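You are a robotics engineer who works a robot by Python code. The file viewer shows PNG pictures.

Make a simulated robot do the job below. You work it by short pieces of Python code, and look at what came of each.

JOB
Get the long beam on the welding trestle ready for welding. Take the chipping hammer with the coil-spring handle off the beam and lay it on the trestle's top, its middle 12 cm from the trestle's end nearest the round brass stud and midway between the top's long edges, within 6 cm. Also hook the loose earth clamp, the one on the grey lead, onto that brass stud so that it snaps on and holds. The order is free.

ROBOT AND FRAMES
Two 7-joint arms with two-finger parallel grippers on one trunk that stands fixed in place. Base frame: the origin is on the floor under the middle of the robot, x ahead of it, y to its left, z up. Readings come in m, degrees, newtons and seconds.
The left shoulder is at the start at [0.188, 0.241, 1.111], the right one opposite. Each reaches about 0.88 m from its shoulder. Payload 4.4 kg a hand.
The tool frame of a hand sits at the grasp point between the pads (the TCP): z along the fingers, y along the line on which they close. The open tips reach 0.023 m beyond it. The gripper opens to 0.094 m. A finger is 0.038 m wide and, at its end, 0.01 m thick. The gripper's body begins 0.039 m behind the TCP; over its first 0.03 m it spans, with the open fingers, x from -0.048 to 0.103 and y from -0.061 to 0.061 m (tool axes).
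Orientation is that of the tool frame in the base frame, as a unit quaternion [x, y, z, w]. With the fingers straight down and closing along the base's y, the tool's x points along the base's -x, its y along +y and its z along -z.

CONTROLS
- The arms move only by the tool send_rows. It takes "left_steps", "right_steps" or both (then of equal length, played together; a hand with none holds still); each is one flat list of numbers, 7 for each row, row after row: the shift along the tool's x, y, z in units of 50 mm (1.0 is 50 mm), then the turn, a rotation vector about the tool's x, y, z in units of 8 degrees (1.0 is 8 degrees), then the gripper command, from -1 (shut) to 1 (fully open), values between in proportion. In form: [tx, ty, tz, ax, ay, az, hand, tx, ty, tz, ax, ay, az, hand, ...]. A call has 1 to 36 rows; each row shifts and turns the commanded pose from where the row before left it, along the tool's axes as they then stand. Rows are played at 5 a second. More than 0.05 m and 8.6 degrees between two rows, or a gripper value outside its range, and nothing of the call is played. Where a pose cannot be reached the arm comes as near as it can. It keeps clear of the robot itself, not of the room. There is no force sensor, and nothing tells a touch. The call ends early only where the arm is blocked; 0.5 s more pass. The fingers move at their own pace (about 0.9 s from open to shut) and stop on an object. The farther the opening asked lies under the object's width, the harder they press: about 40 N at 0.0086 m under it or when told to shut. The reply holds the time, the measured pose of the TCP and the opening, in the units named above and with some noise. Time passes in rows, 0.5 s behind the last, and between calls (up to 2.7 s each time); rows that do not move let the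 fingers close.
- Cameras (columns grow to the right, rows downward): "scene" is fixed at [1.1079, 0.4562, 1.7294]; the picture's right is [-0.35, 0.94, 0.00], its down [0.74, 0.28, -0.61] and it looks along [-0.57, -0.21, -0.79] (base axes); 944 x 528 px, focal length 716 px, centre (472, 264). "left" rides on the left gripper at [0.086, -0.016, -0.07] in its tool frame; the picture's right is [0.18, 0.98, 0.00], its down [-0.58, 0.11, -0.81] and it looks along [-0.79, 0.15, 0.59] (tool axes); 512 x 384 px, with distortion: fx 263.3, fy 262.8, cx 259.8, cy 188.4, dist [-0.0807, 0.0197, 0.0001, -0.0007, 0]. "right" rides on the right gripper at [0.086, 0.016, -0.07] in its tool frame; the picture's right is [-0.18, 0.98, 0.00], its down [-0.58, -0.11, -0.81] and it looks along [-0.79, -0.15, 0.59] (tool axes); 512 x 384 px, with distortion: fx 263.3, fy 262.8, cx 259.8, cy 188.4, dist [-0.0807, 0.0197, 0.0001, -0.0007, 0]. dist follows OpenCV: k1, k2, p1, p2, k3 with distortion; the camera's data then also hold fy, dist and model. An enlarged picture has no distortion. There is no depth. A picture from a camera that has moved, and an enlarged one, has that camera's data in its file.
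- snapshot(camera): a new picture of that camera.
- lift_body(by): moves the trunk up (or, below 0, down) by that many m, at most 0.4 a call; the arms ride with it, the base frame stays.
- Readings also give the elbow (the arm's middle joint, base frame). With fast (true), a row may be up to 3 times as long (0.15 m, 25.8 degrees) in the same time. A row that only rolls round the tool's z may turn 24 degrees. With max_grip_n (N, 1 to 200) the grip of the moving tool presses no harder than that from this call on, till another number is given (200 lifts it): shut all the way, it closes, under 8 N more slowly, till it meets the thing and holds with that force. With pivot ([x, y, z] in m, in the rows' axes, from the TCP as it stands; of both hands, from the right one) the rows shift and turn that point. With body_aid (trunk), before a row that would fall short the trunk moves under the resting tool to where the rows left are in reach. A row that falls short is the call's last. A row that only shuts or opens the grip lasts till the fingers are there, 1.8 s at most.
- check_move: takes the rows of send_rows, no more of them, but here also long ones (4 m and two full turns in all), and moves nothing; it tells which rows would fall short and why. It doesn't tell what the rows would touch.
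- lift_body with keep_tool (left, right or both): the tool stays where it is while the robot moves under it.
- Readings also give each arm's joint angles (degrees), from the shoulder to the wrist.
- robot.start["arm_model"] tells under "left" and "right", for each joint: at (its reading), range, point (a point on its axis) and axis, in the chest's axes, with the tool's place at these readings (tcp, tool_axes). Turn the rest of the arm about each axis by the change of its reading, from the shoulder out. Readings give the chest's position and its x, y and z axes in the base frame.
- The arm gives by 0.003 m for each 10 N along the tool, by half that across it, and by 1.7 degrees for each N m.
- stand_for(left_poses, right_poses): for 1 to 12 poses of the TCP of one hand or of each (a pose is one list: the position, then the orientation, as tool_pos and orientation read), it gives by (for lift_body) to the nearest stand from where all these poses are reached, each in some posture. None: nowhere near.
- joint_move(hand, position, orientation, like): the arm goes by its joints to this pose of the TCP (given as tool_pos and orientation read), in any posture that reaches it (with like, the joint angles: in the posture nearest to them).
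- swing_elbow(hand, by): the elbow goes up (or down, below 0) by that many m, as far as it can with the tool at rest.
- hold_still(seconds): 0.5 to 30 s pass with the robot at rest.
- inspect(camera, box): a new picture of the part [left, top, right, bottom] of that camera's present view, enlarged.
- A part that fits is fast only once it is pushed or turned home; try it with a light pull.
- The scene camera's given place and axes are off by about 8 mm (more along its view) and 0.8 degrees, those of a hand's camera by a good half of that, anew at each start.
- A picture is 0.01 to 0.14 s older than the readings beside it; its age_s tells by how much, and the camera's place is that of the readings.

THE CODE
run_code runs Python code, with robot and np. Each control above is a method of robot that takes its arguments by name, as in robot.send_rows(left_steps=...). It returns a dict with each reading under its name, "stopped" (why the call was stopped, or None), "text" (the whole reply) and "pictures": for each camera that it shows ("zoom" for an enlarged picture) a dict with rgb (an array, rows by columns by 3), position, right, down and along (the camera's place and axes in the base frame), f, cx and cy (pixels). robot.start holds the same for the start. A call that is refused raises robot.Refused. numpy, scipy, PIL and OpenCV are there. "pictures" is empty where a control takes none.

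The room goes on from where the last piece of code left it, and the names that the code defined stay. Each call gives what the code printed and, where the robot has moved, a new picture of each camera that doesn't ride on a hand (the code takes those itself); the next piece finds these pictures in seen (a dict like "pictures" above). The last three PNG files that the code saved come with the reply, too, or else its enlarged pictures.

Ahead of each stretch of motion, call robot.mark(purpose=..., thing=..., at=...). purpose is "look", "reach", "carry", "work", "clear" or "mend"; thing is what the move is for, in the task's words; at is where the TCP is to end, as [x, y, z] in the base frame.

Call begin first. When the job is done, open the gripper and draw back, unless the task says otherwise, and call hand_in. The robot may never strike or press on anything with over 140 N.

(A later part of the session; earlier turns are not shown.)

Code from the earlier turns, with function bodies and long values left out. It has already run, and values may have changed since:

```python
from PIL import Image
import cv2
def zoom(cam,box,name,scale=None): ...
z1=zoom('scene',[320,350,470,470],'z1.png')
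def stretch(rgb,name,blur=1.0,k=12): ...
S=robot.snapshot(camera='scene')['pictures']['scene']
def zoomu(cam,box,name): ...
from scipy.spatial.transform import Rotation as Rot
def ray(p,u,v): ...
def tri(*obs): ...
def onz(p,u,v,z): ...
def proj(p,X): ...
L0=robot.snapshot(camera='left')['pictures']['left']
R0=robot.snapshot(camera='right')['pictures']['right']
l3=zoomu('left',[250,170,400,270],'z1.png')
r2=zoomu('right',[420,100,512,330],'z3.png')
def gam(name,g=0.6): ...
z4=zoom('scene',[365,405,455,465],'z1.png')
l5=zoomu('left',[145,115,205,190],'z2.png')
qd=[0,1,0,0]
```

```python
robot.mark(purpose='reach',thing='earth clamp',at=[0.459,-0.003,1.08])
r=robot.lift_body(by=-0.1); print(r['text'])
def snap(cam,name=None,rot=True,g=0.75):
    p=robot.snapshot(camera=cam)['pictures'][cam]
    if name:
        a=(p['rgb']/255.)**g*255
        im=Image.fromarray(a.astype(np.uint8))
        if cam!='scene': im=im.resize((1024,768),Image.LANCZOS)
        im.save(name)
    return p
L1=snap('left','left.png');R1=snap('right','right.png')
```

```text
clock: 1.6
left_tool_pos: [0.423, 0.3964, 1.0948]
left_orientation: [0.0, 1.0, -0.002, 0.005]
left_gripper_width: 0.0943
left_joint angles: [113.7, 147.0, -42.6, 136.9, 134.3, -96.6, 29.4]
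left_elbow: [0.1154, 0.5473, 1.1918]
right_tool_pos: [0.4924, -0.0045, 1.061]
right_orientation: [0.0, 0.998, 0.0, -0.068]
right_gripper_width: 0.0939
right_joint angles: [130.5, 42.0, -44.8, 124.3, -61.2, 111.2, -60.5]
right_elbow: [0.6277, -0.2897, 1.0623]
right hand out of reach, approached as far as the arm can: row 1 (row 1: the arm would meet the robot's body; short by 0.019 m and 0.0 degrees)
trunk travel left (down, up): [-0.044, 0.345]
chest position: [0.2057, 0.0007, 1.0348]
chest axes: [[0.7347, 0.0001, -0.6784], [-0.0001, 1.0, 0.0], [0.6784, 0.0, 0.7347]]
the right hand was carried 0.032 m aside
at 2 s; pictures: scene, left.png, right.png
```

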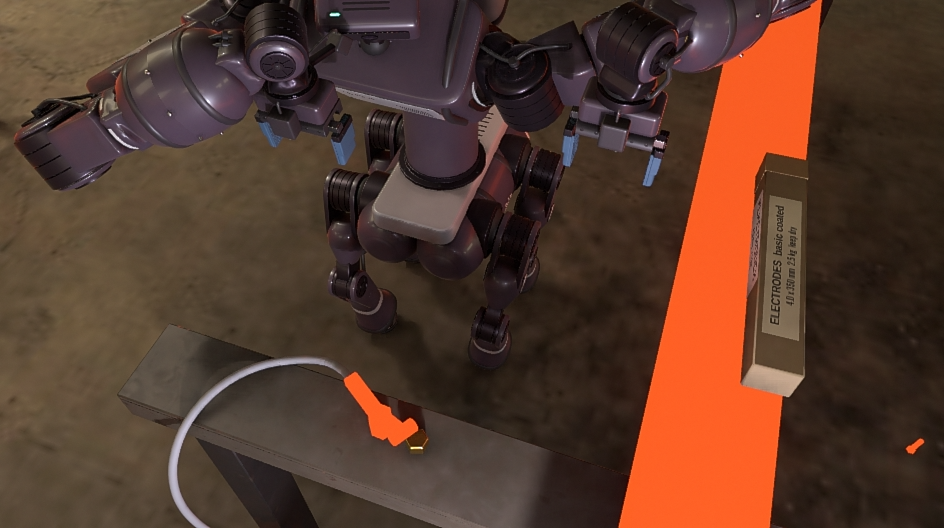

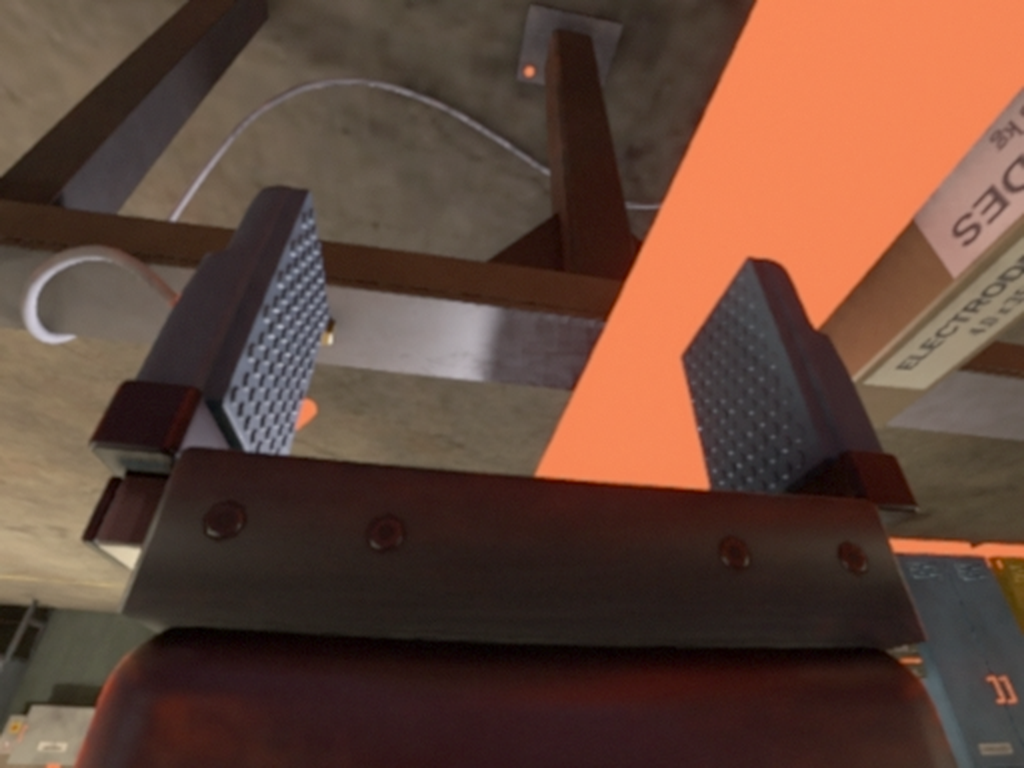

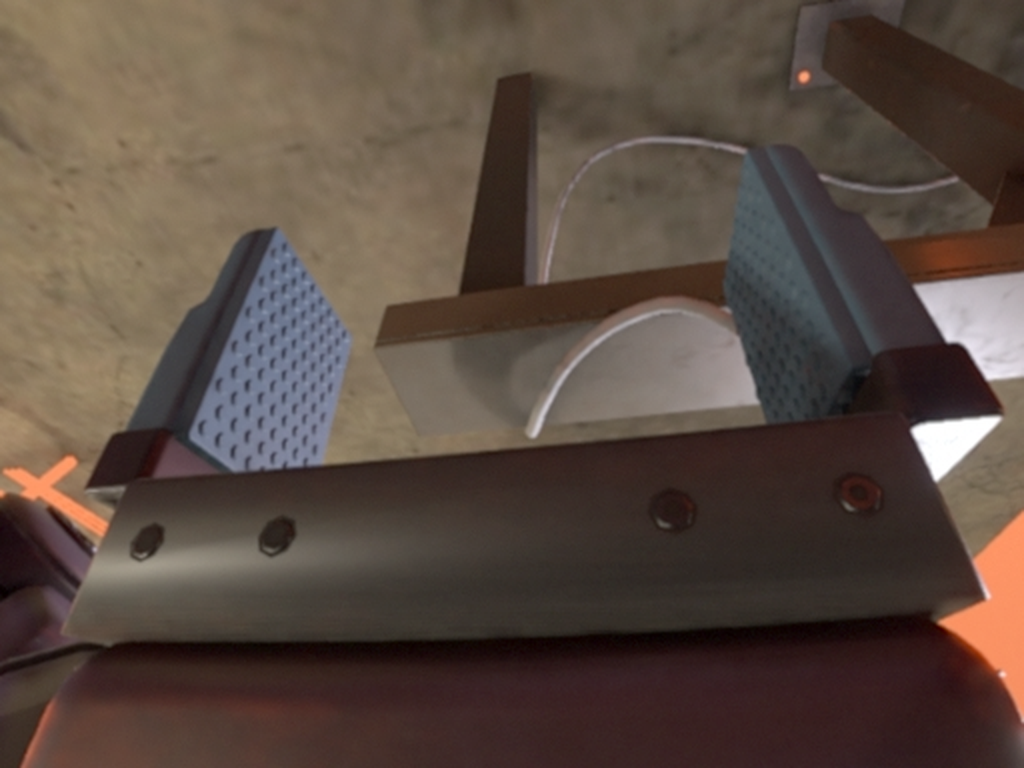

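```python
from scipy.spatial.transform import Slerp
state={'r':r}
grip={'left':1.0,'right':1.0}
def pose(h):
    r=state['r'];return np.array(r[h+'_tool_pos'],float),Rot.from_quat(r[h+'_orientation'])
def ori(yaw=0,tilt=0,roll=0):
    # yaw: heading of the camera's look; tilt: fingers swung forward from straight down; roll about the tool's z
    return Rot.from_euler('z',yaw,degrees=True)*Rot.from_euler('y',-tilt,degrees=True)*Rot.from_quat([0,1,0,0])*Rot.from_euler('z',roll,degrees=True)
def plan(h,wps,v=0.035,w=6.5,n=None,g=None,start=None,ease=True):
    p0,R0_=start if start else pose(h)
    P=[p0]+[np.array(a[0],float) for a in wps];Q=[R0_]+[a[1] for a in wps]
    d=[max(np.linalg.norm(P[i+1]-P[i])/v,np.degrees((Q[i].inv()*Q[i+1]).magnitude())/w,1e-6) for i in range(len(wps))]
    T=np.r_[0,np.cumsum(d)]
    if n is None: n=max(1,int(np.ceil(T[-1]*(1.15 if ease else 1))))
    s=np.linspace(0,1,n+1)
    if ease and n>=4:
        vel=np.minimum(1,np.minimum(np.arange(n)+0.7,n-np.arange(n)-0.3)/1.8);s=np.r_[0,np.cumsum(vel)]/vel.sum()
    t=np.clip(s*T[-1],0,T[-1])
    if len(P)>2:
        from scipy.interpolate import PchipInterpolator
        PP=PchipInterpolator(T,np.array(P))(t)
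    else: PP=np.array([np.interp(t,T,np.array(P)[:,k]) for k in range(3)]).T
    QQ=Slerp(T,Rot.concatenate(Q))(t)
    g0=grip[h];g1=g0 if g is None else g
    rows=[]
    for i in range(n):
        dt=QQ[i].inv().apply(PP[i+1]-PP[i])/0.05
        da=np.degrees((QQ[i].inv()*QQ[i+1]).as_rotvec())/8
        rows+=list(dt)+list(da)+[g1]
    return [float(x) for x in rows]
def short(r):
    print({k:r[k] for k in r if k in('stopped','clock')})
    print('\n'.join(l for l in r['text'].split('\n') if not l.startswith(('clock','chest axes'))))
def send(h,rows,**kw):
    r=robot.send_rows(**{h+'_steps':rows},**kw);state['r']=r;grip[h]=rows[-1];short(r);return r
def check(h,rows):
    t=robot.check_move(**{h+'_steps':rows})['text'];print(len(rows)//7,'rows:',t);return t
rows=plan('right',[([0.61,0.09,0.97],ori(45,5))])
check('right',rows)
```

```text
9 rows: every row is in reach
at 2 s; pictures: scene
```

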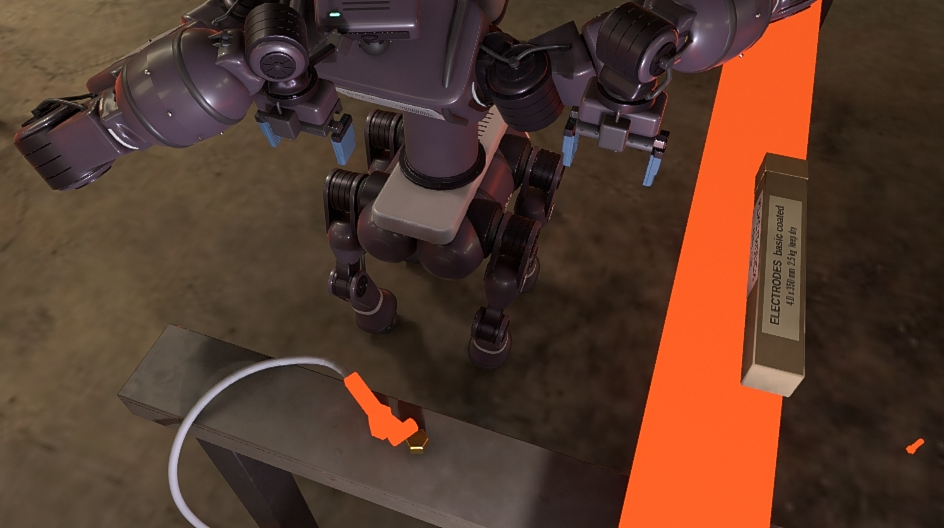

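```python
rows=plan('right',[([0.61,0.11,0.96],ori(35,10))])
if 'every row' in check('right',rows):
    robot.mark(purpose='reach',thing='earth clamp',at=[0.61,0.11,0.96])
    send('right',rows)
R2=snap('right','right.png')
print(proj(R2,[[0.758,0.252,0.82],[0.712,0.133,0.85],[0.77,0.25,0.91]]))
```

```text
7 rows: every row is in reach
{'stopped': None, 'clock': 3.4}
left_tool_pos: [0.4266, 0.396, 1.0912]
left_orientation: [-0.001, 1.0, -0.002, 0.001]
left_gripper_width: 0.0943
left_joint angles: [113.4, 146.8, -42.8, 136.9, 134.2, -96.5, 29.4]
left_elbow: [0.1159, 0.544, 1.1943]
right_tool_pos: [0.6104, 0.1109, 0.957]
right_orientation: [-0.298, 0.951, 0.026, 0.081]
right_gripper_width: 0.0939
right_joint angles: [133.2, 35.9, -67.7, 108.3, -92.7, 94.8, -113.4]
right_elbow: [0.6318, -0.2479, 1.0659]
right joints allow a turn about the tool's z of: [290.0, -50.0]
trunk travel left (down, up): [-0.044, 0.345]
chest position: [0.207, -0.001, 1.034]
[[308.0138 157.3216]
 [234.7238 133.3053]
 [309.6679 224.3129]]
at 3 s; pictures: scene, right.png
```

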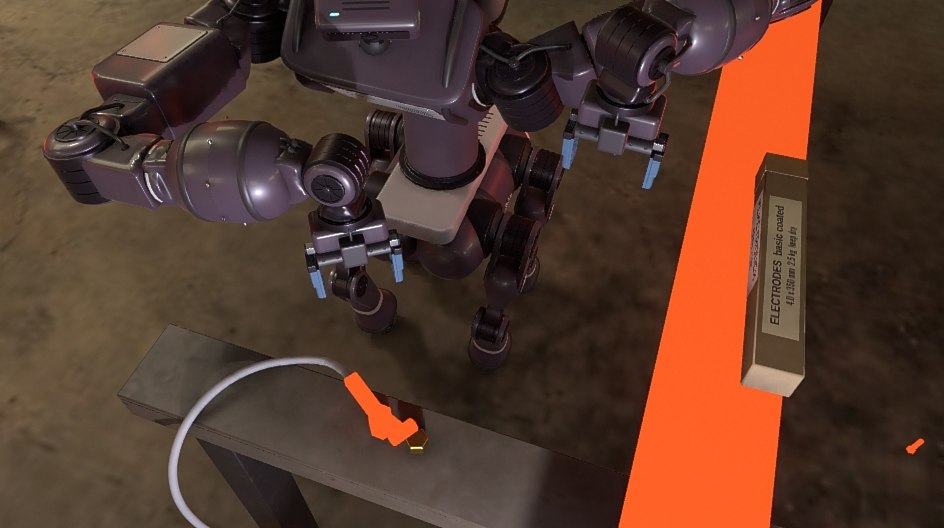

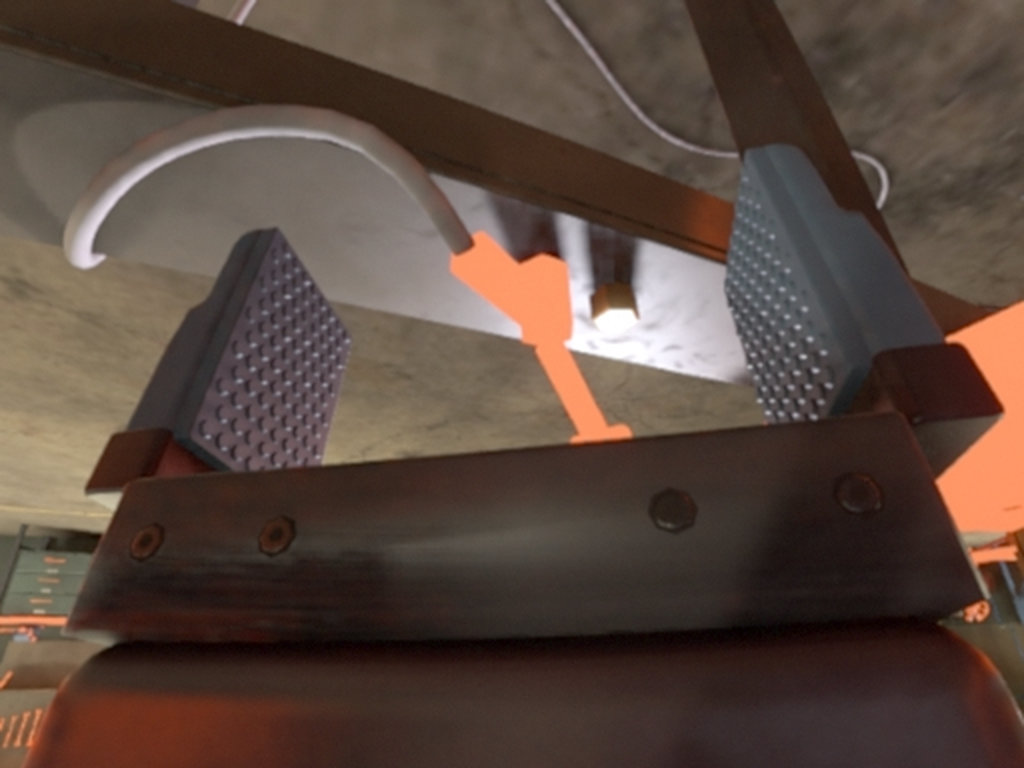

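```python
r3=zoomu('right',[210,90,350,230],'z1.png')
r4=zoomu('right',[280,125,335,180],'z2.png');gam('z2.png')
Image.open('z1.png').rotate(180).save('z3.png')
```

```text
z1.png (512, 384) {'position': array([0.5207, 0.067 , 1.0126]), 'right': array([-0.4125,  0.9103,  0.0329]), 'down': array([0.4241, 0.16  , 0.8914]), 'along': array([ 0.8063,  0.3816, -0.4521]), 'f': 707.4, 'cx': 200.0, 'cy': 270.5, 'age_s': 0.017}
z2.png (512, 384) {'position': array([0.5207, 0.067 , 1.0126]), 'right': array([-0.4125,  0.9103,  0.0329]), 'down': array([0.4241, 0.16  , 0.8914]), 'along': array([ 0.8063,  0.3816, -0.4521]), 'f': 1809.8, 'cx': -75.3, 'cy': 441.7, 'age_s': 0.017}
at 3 s; pictures: z1.png, z2.png, z3.png
```

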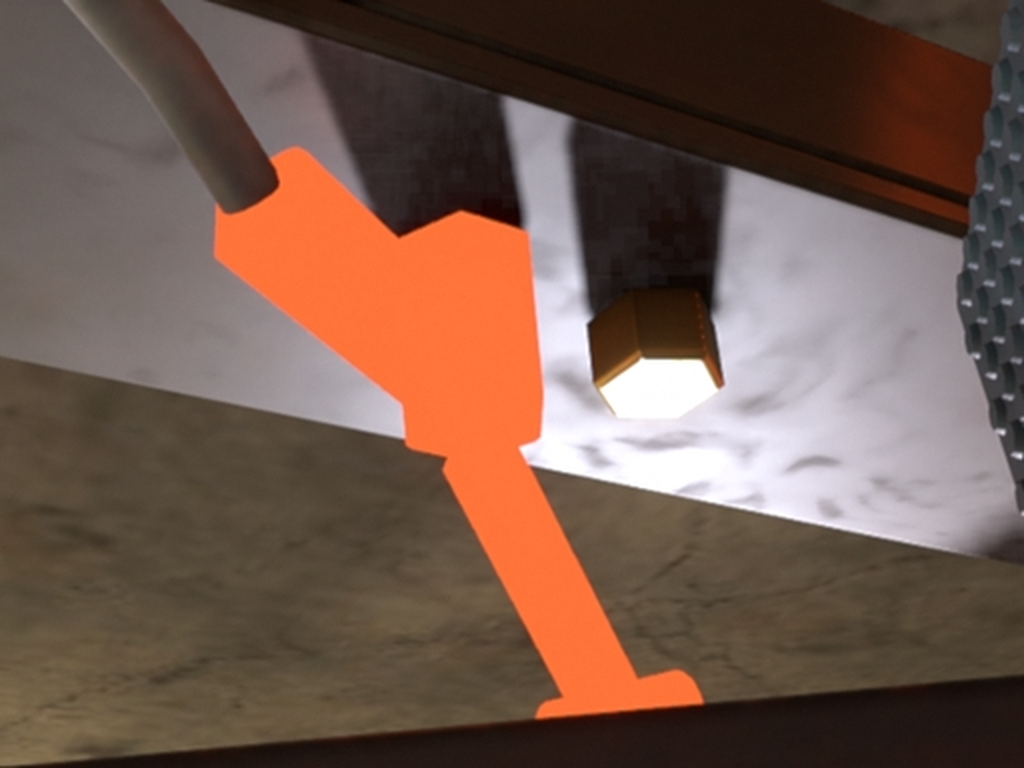

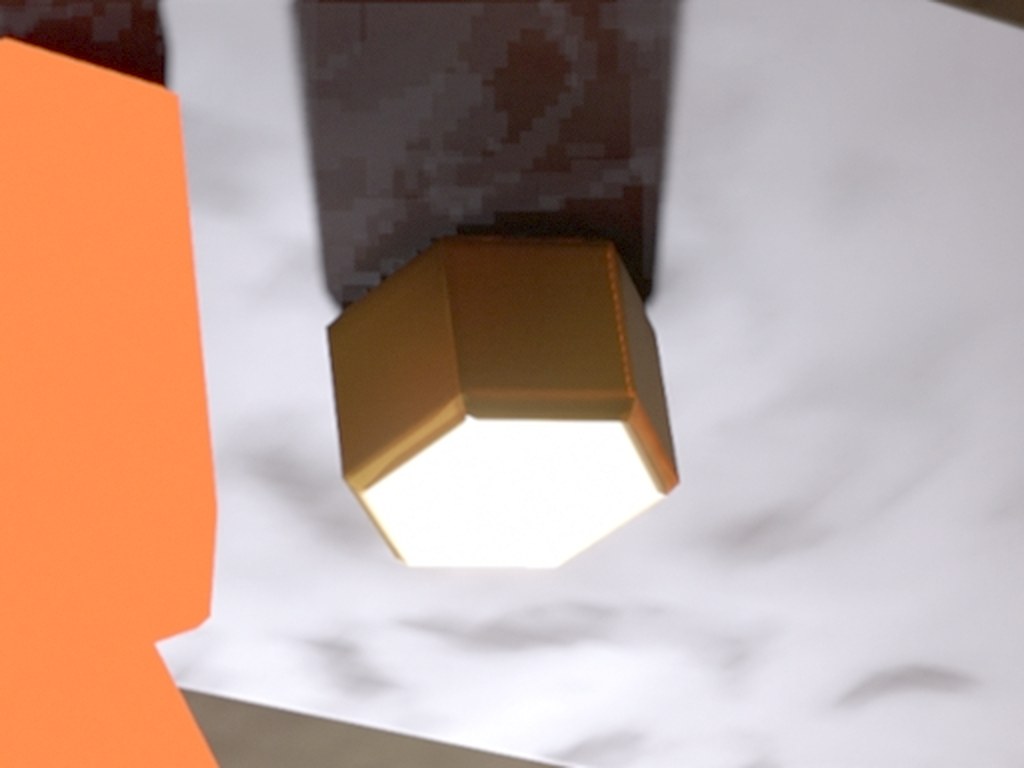

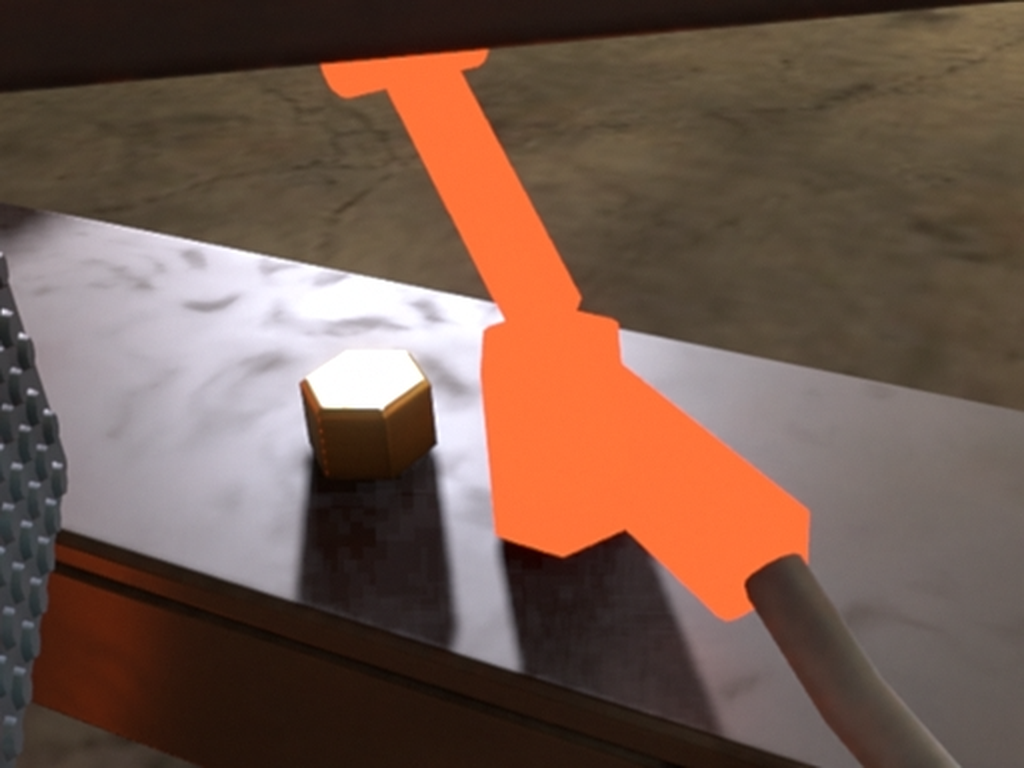

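```python
r5=zoomu('right',[440,140,512,320],'z1.png')
r6=zoomu('right',[480,235,512,275],'z2.png')
h=lambda u,v:(r3,u/2,v/2)
print('hex top',tri((z4,530,293),h(658,388)), tri((l5,425/2,268/2),h(658,388)))
print('lead',tri((z1,268,115),h(248,190)))
for uv in [(399,237),(462,211),(528,233)]: print('body foot',onz(*h(*uv),0.802))
for uv in [(588,326),(625,290),(698,290),(714,328)]: print('hex foot',onz(*h(*uv),0.802))
for uv in [(0,357),(1000,557),(215,5),(960,237)]: print('edges',onz(*h(*uv),0.802))
for uv in [(408,237),(451,254),(420,395),(371,375),(357,318),(543,457),(592,457),(622,412)]: print('S',uv,onz(z1,*uv,0.802))
```

```text
z1.png (512, 384) {'position': array([0.5207, 0.067 , 1.0126]), 'right': array([-0.4125,  0.9103,  0.0329]), 'down': array([0.4241, 0.16  , 0.8914]), 'along': array([ 0.8063,  0.3816, -0.4521]), 'f': 520.1, 'cx': -53.1, 'cy': 102.5, 'age_s': 0.017}
z2.png (512, 384) {'position': array([0.5207, 0.067 , 1.0126]), 'right': array([-0.4125,  0.9103,  0.0329]), 'down': array([0.4241, 0.16  , 0.8914]), 'along': array([ 0.8063,  0.3816, -0.4521]), 'f': 2303.8, 'cx': -1949.9, 'cy': -431.8, 'age_s': 0.017}
hex top (array([0.7543, 0.2463, 0.8282]), [0.0011, 0.0011]) (array([0.7625, 0.2527, 0.824 ]), [0.0023, 0.0023])
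lead (array([0.7082, 0.126 , 0.8436]), [0.0024, 0.0024])
body foot [0.7548 0.1804 0.802 ]
body foot [0.7411 0.1899 0.802 ]
body foot [0.7423 0.2075 0.802 ]
hex foot [0.7688 0.2397 0.802 ]
hex foot [0.7523 0.2403 0.802 ]
hex foot [0.7456 0.2572 0.802 ]
hex foot [0.7575 0.2705 0.802 ]
edges [0.8372 0.1047 0.802 ]
edges [0.8337 0.4456 0.802 ]
edges [0.7062 0.1206 0.802 ]
edges [0.705  0.3033 0.802 ]
S (408, 237) [0.7146 0.1705 0.802 ]
S (451, 254) [0.7153 0.1861 0.802 ]
S (420, 395) [0.7628 0.197  0.802 ]
S (371, 375) [0.7621 0.1798 0.802 ]
S (357, 318) [0.7461 0.1673 0.802 ]
S (543, 457) [0.7681 0.2412 0.802 ]
S (592, 457) [0.7628 0.2554 0.802 ]
S (622, 412) [0.7459 0.2585 0.802 ]
at 3 s; pictures: z1.png, z2.png
```

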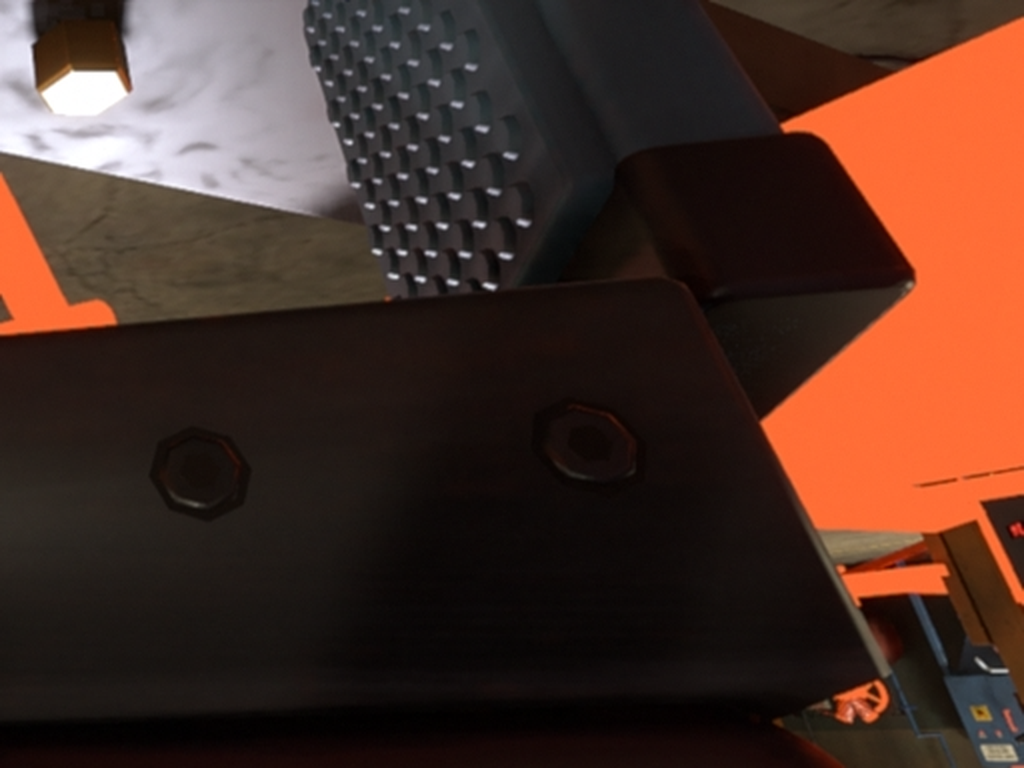

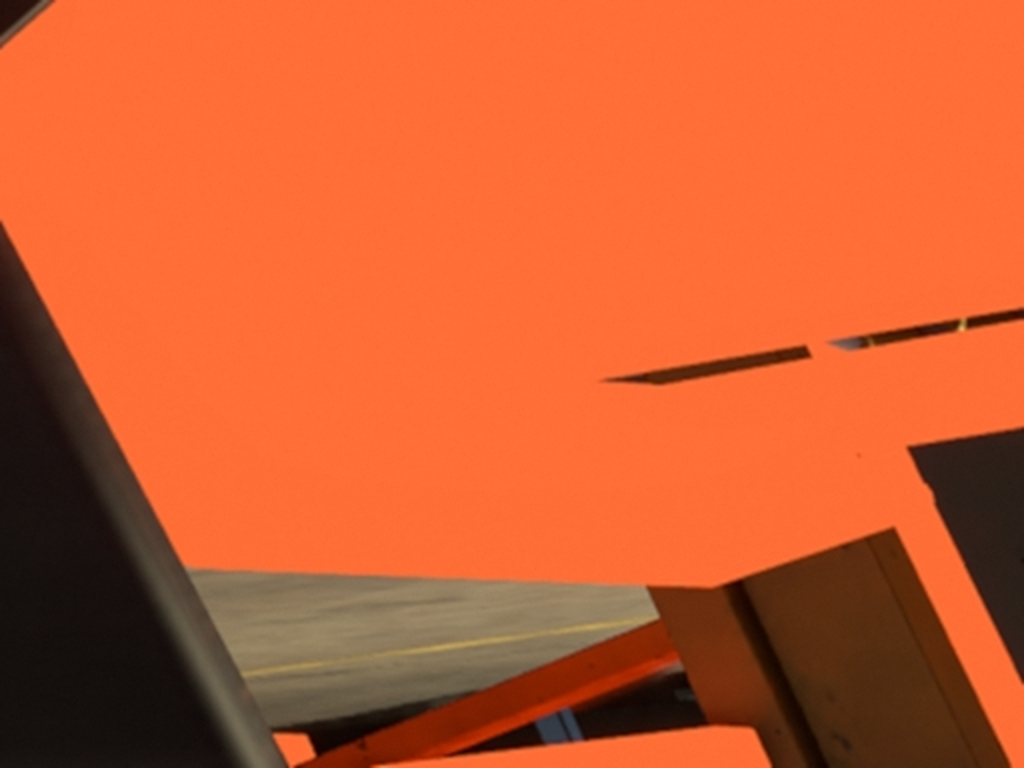

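```python
def campose(h,p,R):
    s=1 if h=='left' else -1
    c=dict(L0 if h=='left' else R0)
    R0q=Rot.from_quat([0,1,0,0])
    c['position']=np.array(p)+R.apply([0.086,-0.016*s,-0.07])
    for k in('right','down','along'): c[k]=(R*R0q.inv()).apply(c[k])
    return c
for wp in [([0.61,0.35,0.94],ori(-45,25)),([0.62,0.36,0.95],ori(-40,22))]:
    rows=plan('left',[wp]);check('left',rows)
    c=campose('left',*wp);print(c['position'],proj(c,[[0.76,0.254,0.81],[0.757,0.197,0.802],[0.71,0.13,0.85],[0.78,0.245,0.92]]))
```

```text
10 rows: every row is in reach
[0.5227 0.4147 0.9671] [[275.0845 109.2301]
 [237.64   112.6009]
 [171.165  142.5512]
 [271.6169 202.9809]]
9 rows: every row is in reach
[0.5285 0.4159 0.9827] [[249.8855 108.3868]
 [212.7099 111.6129]
 [143.5811 139.094 ]
 [245.0975 200.9668]]
at 3 s; pictures: scene
```

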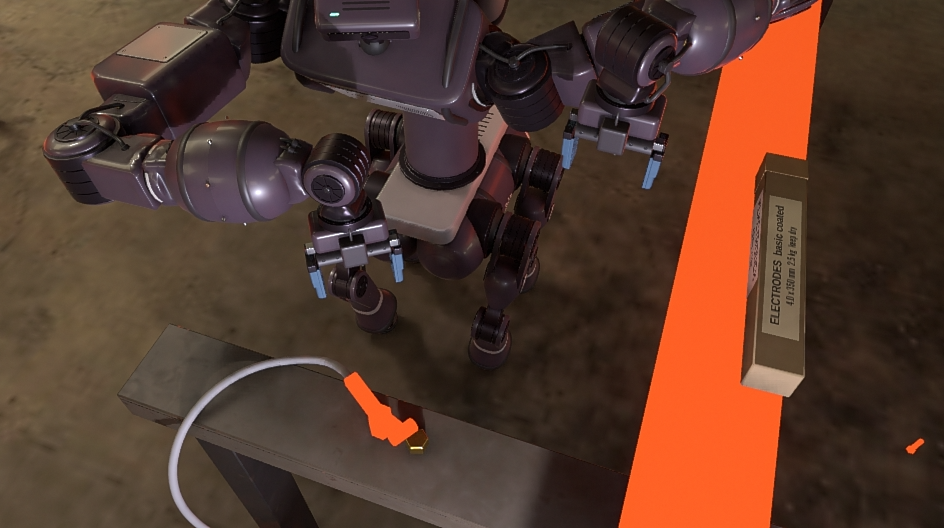

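```python
wp=([0.62,0.335,0.915],ori(-50,25))
rows=plan('left',[wp])
if 'every row' in check('left',rows):
    robot.mark(purpose='look',thing='earth clamp and brass stud',at=wp[0])
    send('left',rows)
L2=snap('left','left.png')
uv=proj(L2,[[0.755,0.2,0.86]])[0];print(uv)
l6=zoomu('left',[int(uv[0]-100),int(uv[1]-75),int(uv[0]+100),int(uv[1]+75)],'z1.png')
Image.open('z1.png').rotate(180).save('z2.png')
```

```text
10 rows: every row is in reach
{'stopped': None, 'clock': 5.9}
left_tool_pos: [0.6206, 0.3347, 0.9172]
left_orientation: [0.414, 0.884, -0.09, 0.196]
left_gripper_width: 0.0943
left_joint angles: [108.3, 116.6, -68.8, 131.3, 104.7, -52.9, -9.1]
left_elbow: [0.3036, 0.5922, 1.1335]
right_tool_pos: [0.6102, 0.1109, 0.9572]
right_orientation: [-0.297, 0.951, 0.026, 0.081]
right_gripper_width: 0.0939
right_joint angles: [133.1, 35.9, -67.7, 108.3, -92.8, 94.7, -113.3]
right_elbow: [0.6318, -0.2479, 1.0659]
left joints allow a turn about the tool's z of: [160.0, -180.0]
trunk travel left (down, up): [-0.044, 0.345]
chest position: [0.2067, -0.001, 1.0342]
[252.2736 170.6546]
z1.png (512, 384) {'position': array([0.5384, 0.4058, 0.9426]), 'right': array([ 0.6495,  0.7566, -0.0749]), 'down': array([ 0.2025, -0.0772,  0.9762]), 'along': array([ 0.7329, -0.6493, -0.2033]), 'f': 659.2, 'cx': 276.1, 'cy': 239.6, 'age_s': 0.033}
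at 6 s; pictures: scene, left.png, z1.png, z2.png
```

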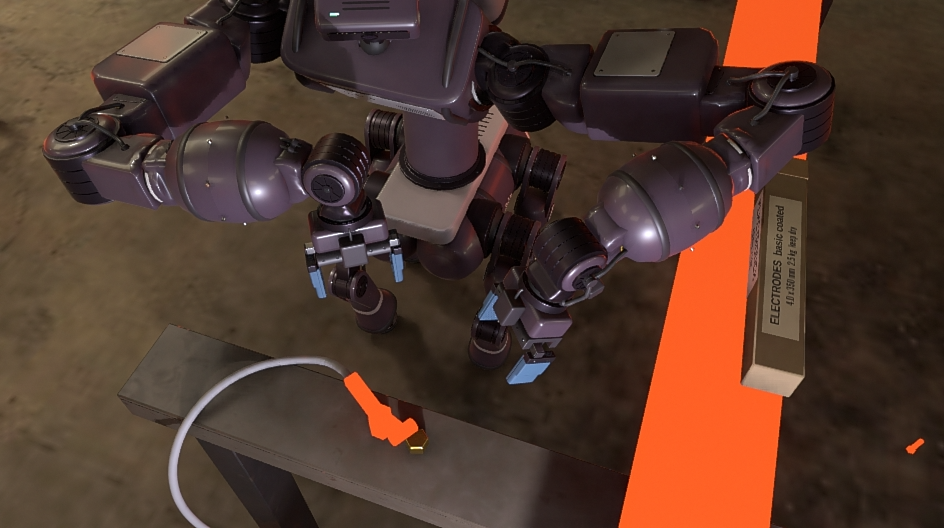

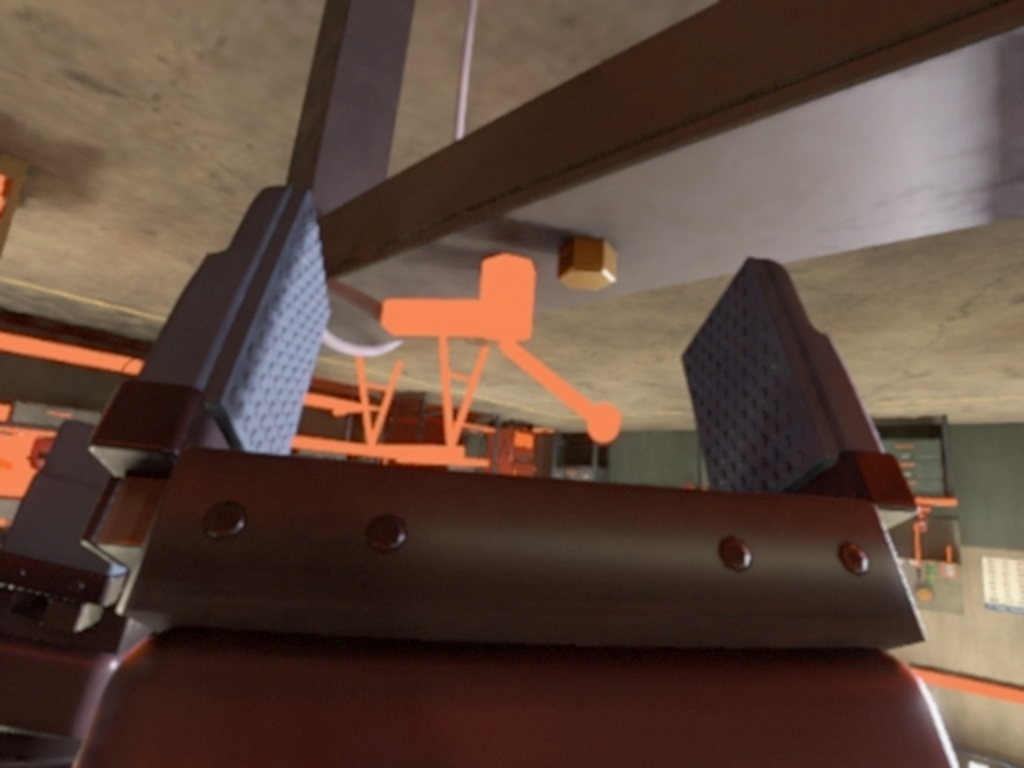

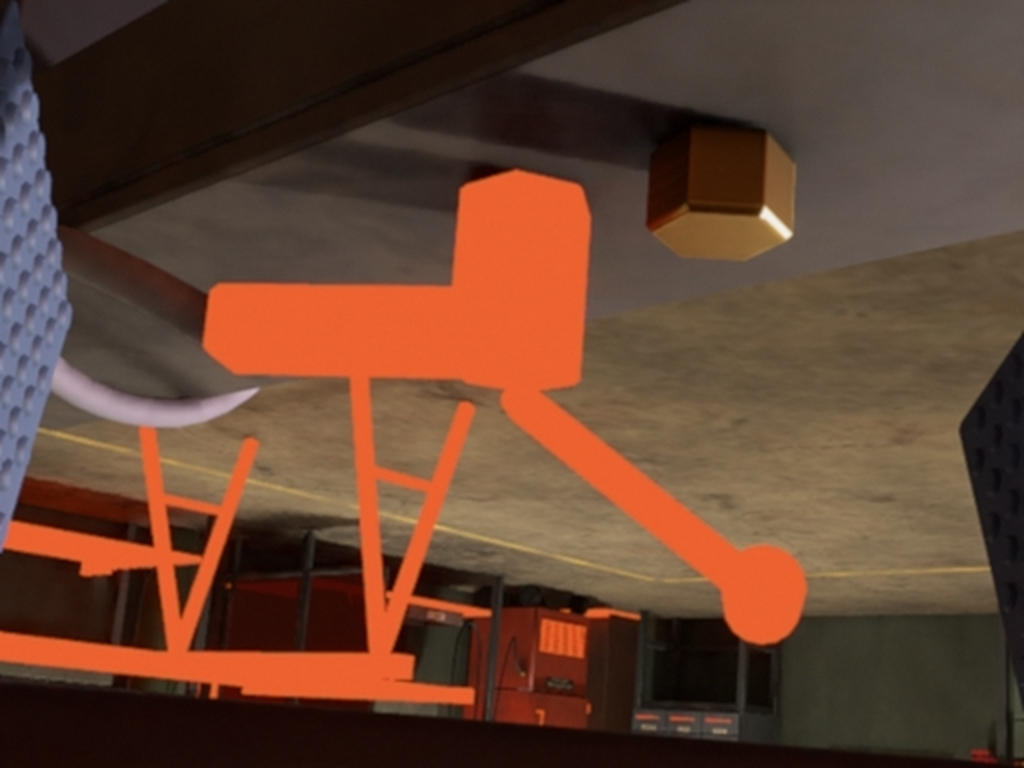

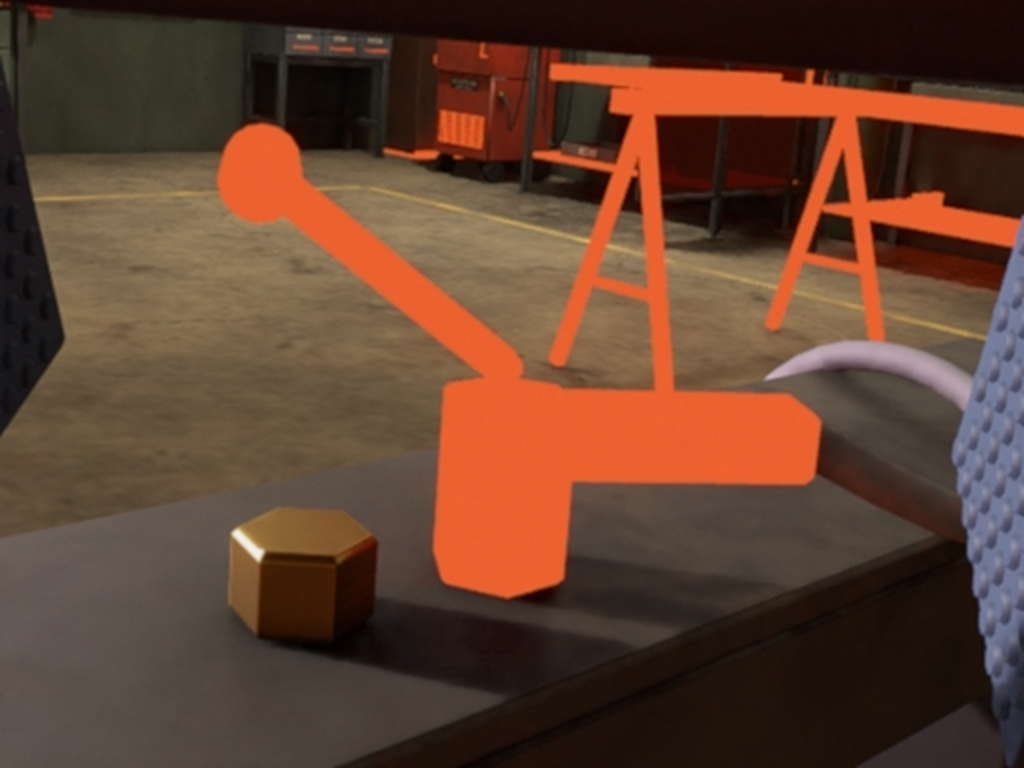

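```python
l7=zoomu('left',[232,108,317,160],'z1.png');gam('z1.png',0.5)
Image.open('z1.png').rotate(180).save('z1.png')
l8=zoomu('left',[270,110,318,152],'z2.png');gam('z2.png',0.5)
Image.open('z2.png').rotate(180).save('z2.png')
l9=zoomu('left',[300,0,512,130],'z3.png');gam('z3.png',0.6)
Image.open('z3.png').rotate(180).save('z3.png')
```

```text
z1.png (512, 384) {'position': array([0.5384, 0.4058, 0.9426]), 'right': array([ 0.6495,  0.7566, -0.0749]), 'down': array([ 0.2025, -0.0772,  0.9762]), 'along': array([ 0.7329, -0.6493, -0.2033]), 'f': 1569.4, 'cx': 166.6, 'cy': 519.8, 'age_s': 0.033}
z2.png (512, 384) {'position': array([0.5384, 0.4058, 0.9426]), 'right': array([ 0.6495,  0.7566, -0.0749]), 'down': array([ 0.2025, -0.0772,  0.9762]), 'along': array([ 0.7329, -0.6493, -0.2033]), 'f': 2356.6, 'cx': -53.3, 'cy': 711.1, 'age_s': 0.033}
z3.png (512, 384) {'position': array([0.5384, 0.4058, 0.9426]), 'right': array([ 0.6495,  0.7566, -0.0749]), 'down': array([ 0.2025, -0.0772,  0.9762]), 'along': array([ 0.7329, -0.6493, -0.2033]), 'f': 574.8, 'cx': -88.5, 'cy': 468.2, 'age_s': 0.033}
at 6 s; pictures: z1.png, z2.png, z3.png
```

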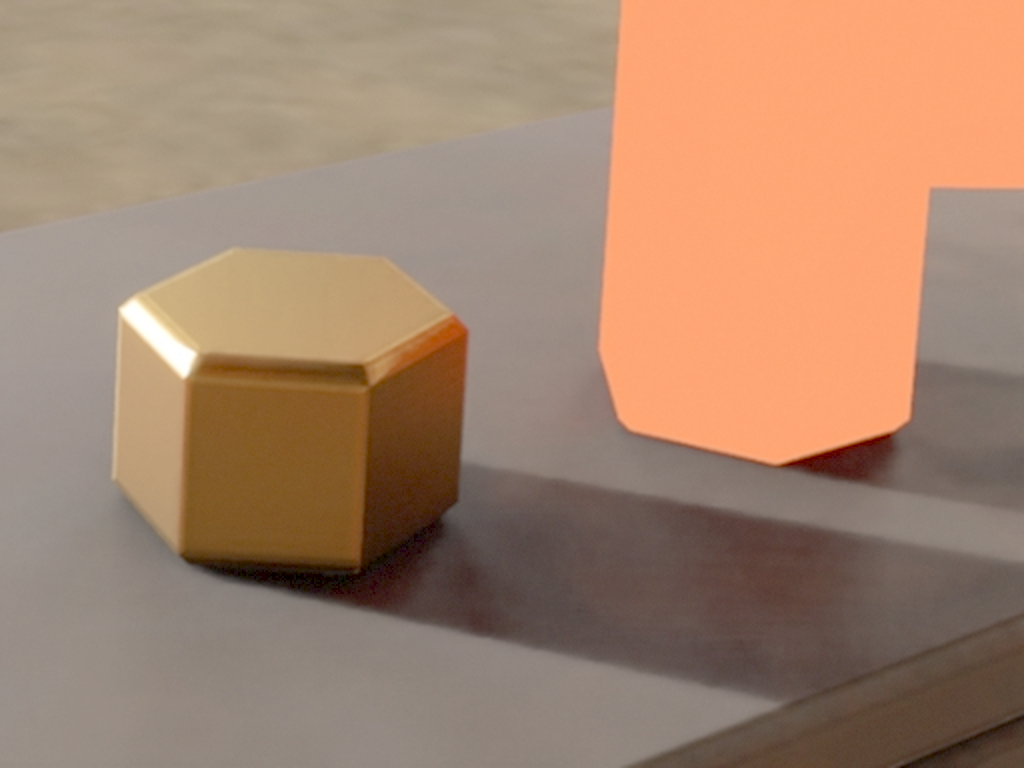

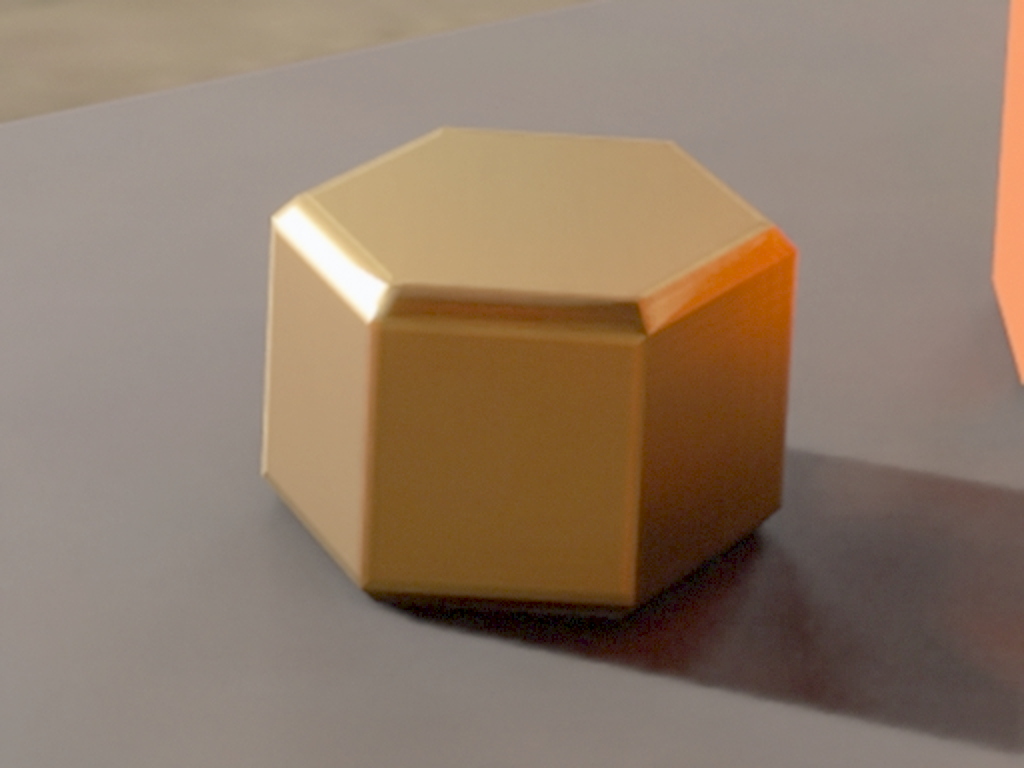

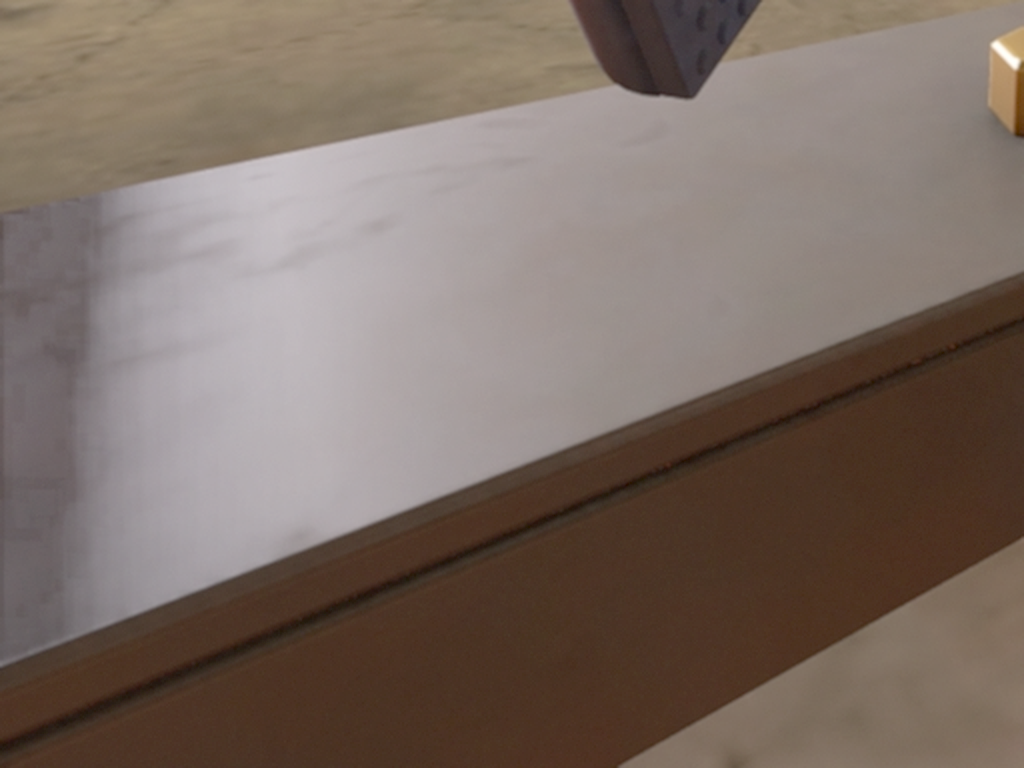

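```python
ur=lambda p,u,v:(p,(1023-u)/2,(767-v)/2)
h2=lambda p,u,v:(p,u/2,v/2)
a=ur(l8,537,212.5);b=h2(r4,512.7,493.3);c=(z4,529,294.5);d=h2(l5,425,268)
print('stud top LR',tri(a,b),'LS',tri(a,c),'RS',tri(b,c),'all',tri(a,b,c),'LL',tri(a,d))
zt=tri(a,b)[0][2]
for uv in [(443,127),(672,141),(772,225),(640,302),(395,285),(300,195)]: print(onz(*ur(l8,*uv),zt))
# stud's foot corners in the left view
for z in (0.800,0.803,0.806):
  print(z,[onz(*ur(l7,*uv),z)[:2] for uv in [(112,478),(181,556),(360,568),(458,500)]])
  print('  clamp',[onz(*ur(l7,*uv),z)[:2] for uv in [(598,352),(618,420),(778,458),(911,418)]])
print('T',tri(h2(l6,764,595),(z1,506,362)))
print('lead end',tri(h2(l6,212,328),h2(r3,255,205)),tri(h2(l6,212,328),(z1,275,120)))
print('body foot corner',tri(ur(l7,911,418),h2(r3,462,211)),tri(ur(l7,778,458),h2(r3,528,233)))
```

```text
stud top LR (array([0.7589, 0.251 , 0.8279]), [0.0031, 0.0031]) LS (array([0.7585, 0.2493, 0.832 ]), [0.0032, 0.0032]) RS (array([0.7544, 0.2465, 0.8282]), [0.0014, 0.0014]) all (array([0.7571, 0.2489, 0.8294]), [0.0043, 0.0031, 0.0033]) LL (array([0.7567, 0.2544, 0.8325]), [0.0002, 0.0002])
[0.7805 0.2453 0.8279]
[0.7711 0.2339 0.8279]
[0.7566 0.2365 0.8279]
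[0.7512 0.2503 0.8279]
[0.7606 0.2613 0.8279]
[0.7753 0.2591 0.8279]
0.8 [array([0.7929, 0.2502]), array([0.7749, 0.2532]), array([0.7638, 0.2401]), array([0.7705, 0.2234])]
  clamp [array([0.7922, 0.1876]), array([0.7769, 0.1972]), array([0.7606, 0.1886]), array([0.7604, 0.169 ])]
0.803 [array([0.7875, 0.2535]), array([0.7699, 0.2564]), array([0.759 , 0.2436]), array([0.7656, 0.2273])]
  clamp [array([0.7869, 0.1921]), array([0.7719, 0.2016]), array([0.7559, 0.1932]), array([0.7557, 0.1739])]
0.806 [array([0.7822, 0.2568]), array([0.765 , 0.2596]), array([0.7543, 0.2471]), array([0.7607, 0.2311])]
  clamp [array([0.7816, 0.1967]), array([0.7668, 0.206 ]), array([0.7512, 0.1977]), array([0.751 , 0.1789])]
T (array([0.7861, 0.2475, 0.9061]), [0.0032, 0.0032])
lead end (array([0.7143, 0.1316, 0.8435]), [0.0027, 0.0027]) (array([0.7141, 0.1303, 0.8472]), [0.003, 0.003])
body foot corner (array([0.7394, 0.1881, 0.8089]), [0.0039, 0.0039]) (array([0.7405, 0.2055, 0.8087]), [0.0036, 0.0036])
at 6 s; pictures: none, as the robot has not moved
```

```python
pl=pose('left');pr=pose('right')
def overlay(p,pts,name,sc=2,lines=None,g=0.7):
    im=cv2.resize(((p['rgb']/255.)**g*255).astype(np.uint8),None,fx=sc,fy=sc,interpolation=cv2.INTER_CUBIC)
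    uv=(proj(p,np.array(pts))+0.5)*sc-0.5
    for u,v in uv: cv2.circle(im,(int(round(u)),int(round(v))),3,(0,255,0),1)
    for i,j in (lines or []): cv2.line(im,tuple(int(round(x)) for x in uv[i]),tuple(int(round(x)) for x in uv[j]),(0,255,0),1)
    Image.fromarray(im).save(name);return uv
FP=np.array([[sx*0.019,sy*0.047,z] for sy in(-1,1) for sx,z in((1,-0.02),(1,0.023),(-1,0.023),(-1,-0.02))])
LN=[(0,1),(1,2),(2,3),(4,5),(5,6),(6,7)]
fl=robot.inspect(camera='left',box=[90,60,430,260])['pictures']['zoom']
fr=robot.inspect(camera='right',box=[80,50,440,260])['pictures']['zoom']
print(overlay(fl,pl[0]+pl[1].apply(FP),'z1.png',sc=3,lines=LN))
print(overlay(fr,pr[0]+pr[1].apply(FP),'z2.png',sc=3,lines=LN))
S2=snap('scene')
sz=robot.inspect(camera='scene',box=[280,220,600,400])['pictures']['zoom']
print(overlay(sz,np.r_[pl[0]+pl[1].apply(FP),pr[0]+pr[1].apply(FP)],'z3.png',sc=1.6,lines=LN+[(i+8,j+8) for i,j in LN]))
```

```text
[[ 165.6453  667.1906]
 [ 314.4901  297.4708]
 [ 357.6761  577.8245]
 [ 260.5505  910.6223]
 [1398.9233  800.0328]
 [1261.7141  444.7302]
 [1107.06    668.8074]
 [1177.9078  983.1292]]
[[ 218.1283  786.5749]
 [ 334.3105  465.2608]
 [ 470.3423  674.1266]
 [ 410.2252  960.5322]
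 [1346.4271  661.2489]
 [1205.9329  328.4344]
 [1162.9289  588.6663]
 [1255.2457  890.9598]]
[[1129.803   401.4555]
 [1066.416   492.9582]
 [ 958.0765  495.907 ]
 [1019.6962  402.6011]
 [1257.6012  668.7755]
 [1186.8912  757.9201]
 [1074.7116  766.6701]
 [1143.5913  675.8387]
 [ 204.8475  180.3057]
 [ 231.7027  288.0043]
 [ 244.6961  376.3793]
 [ 217.4603  268.284 ]
 [ 528.2873  117.5385]
 [ 545.3993  225.545 ]
 [ 566.9725  310.9009]
 [ 550.0295  202.4021]]
at 6 s; pictures: z1.png, z2.png, z3.png
```

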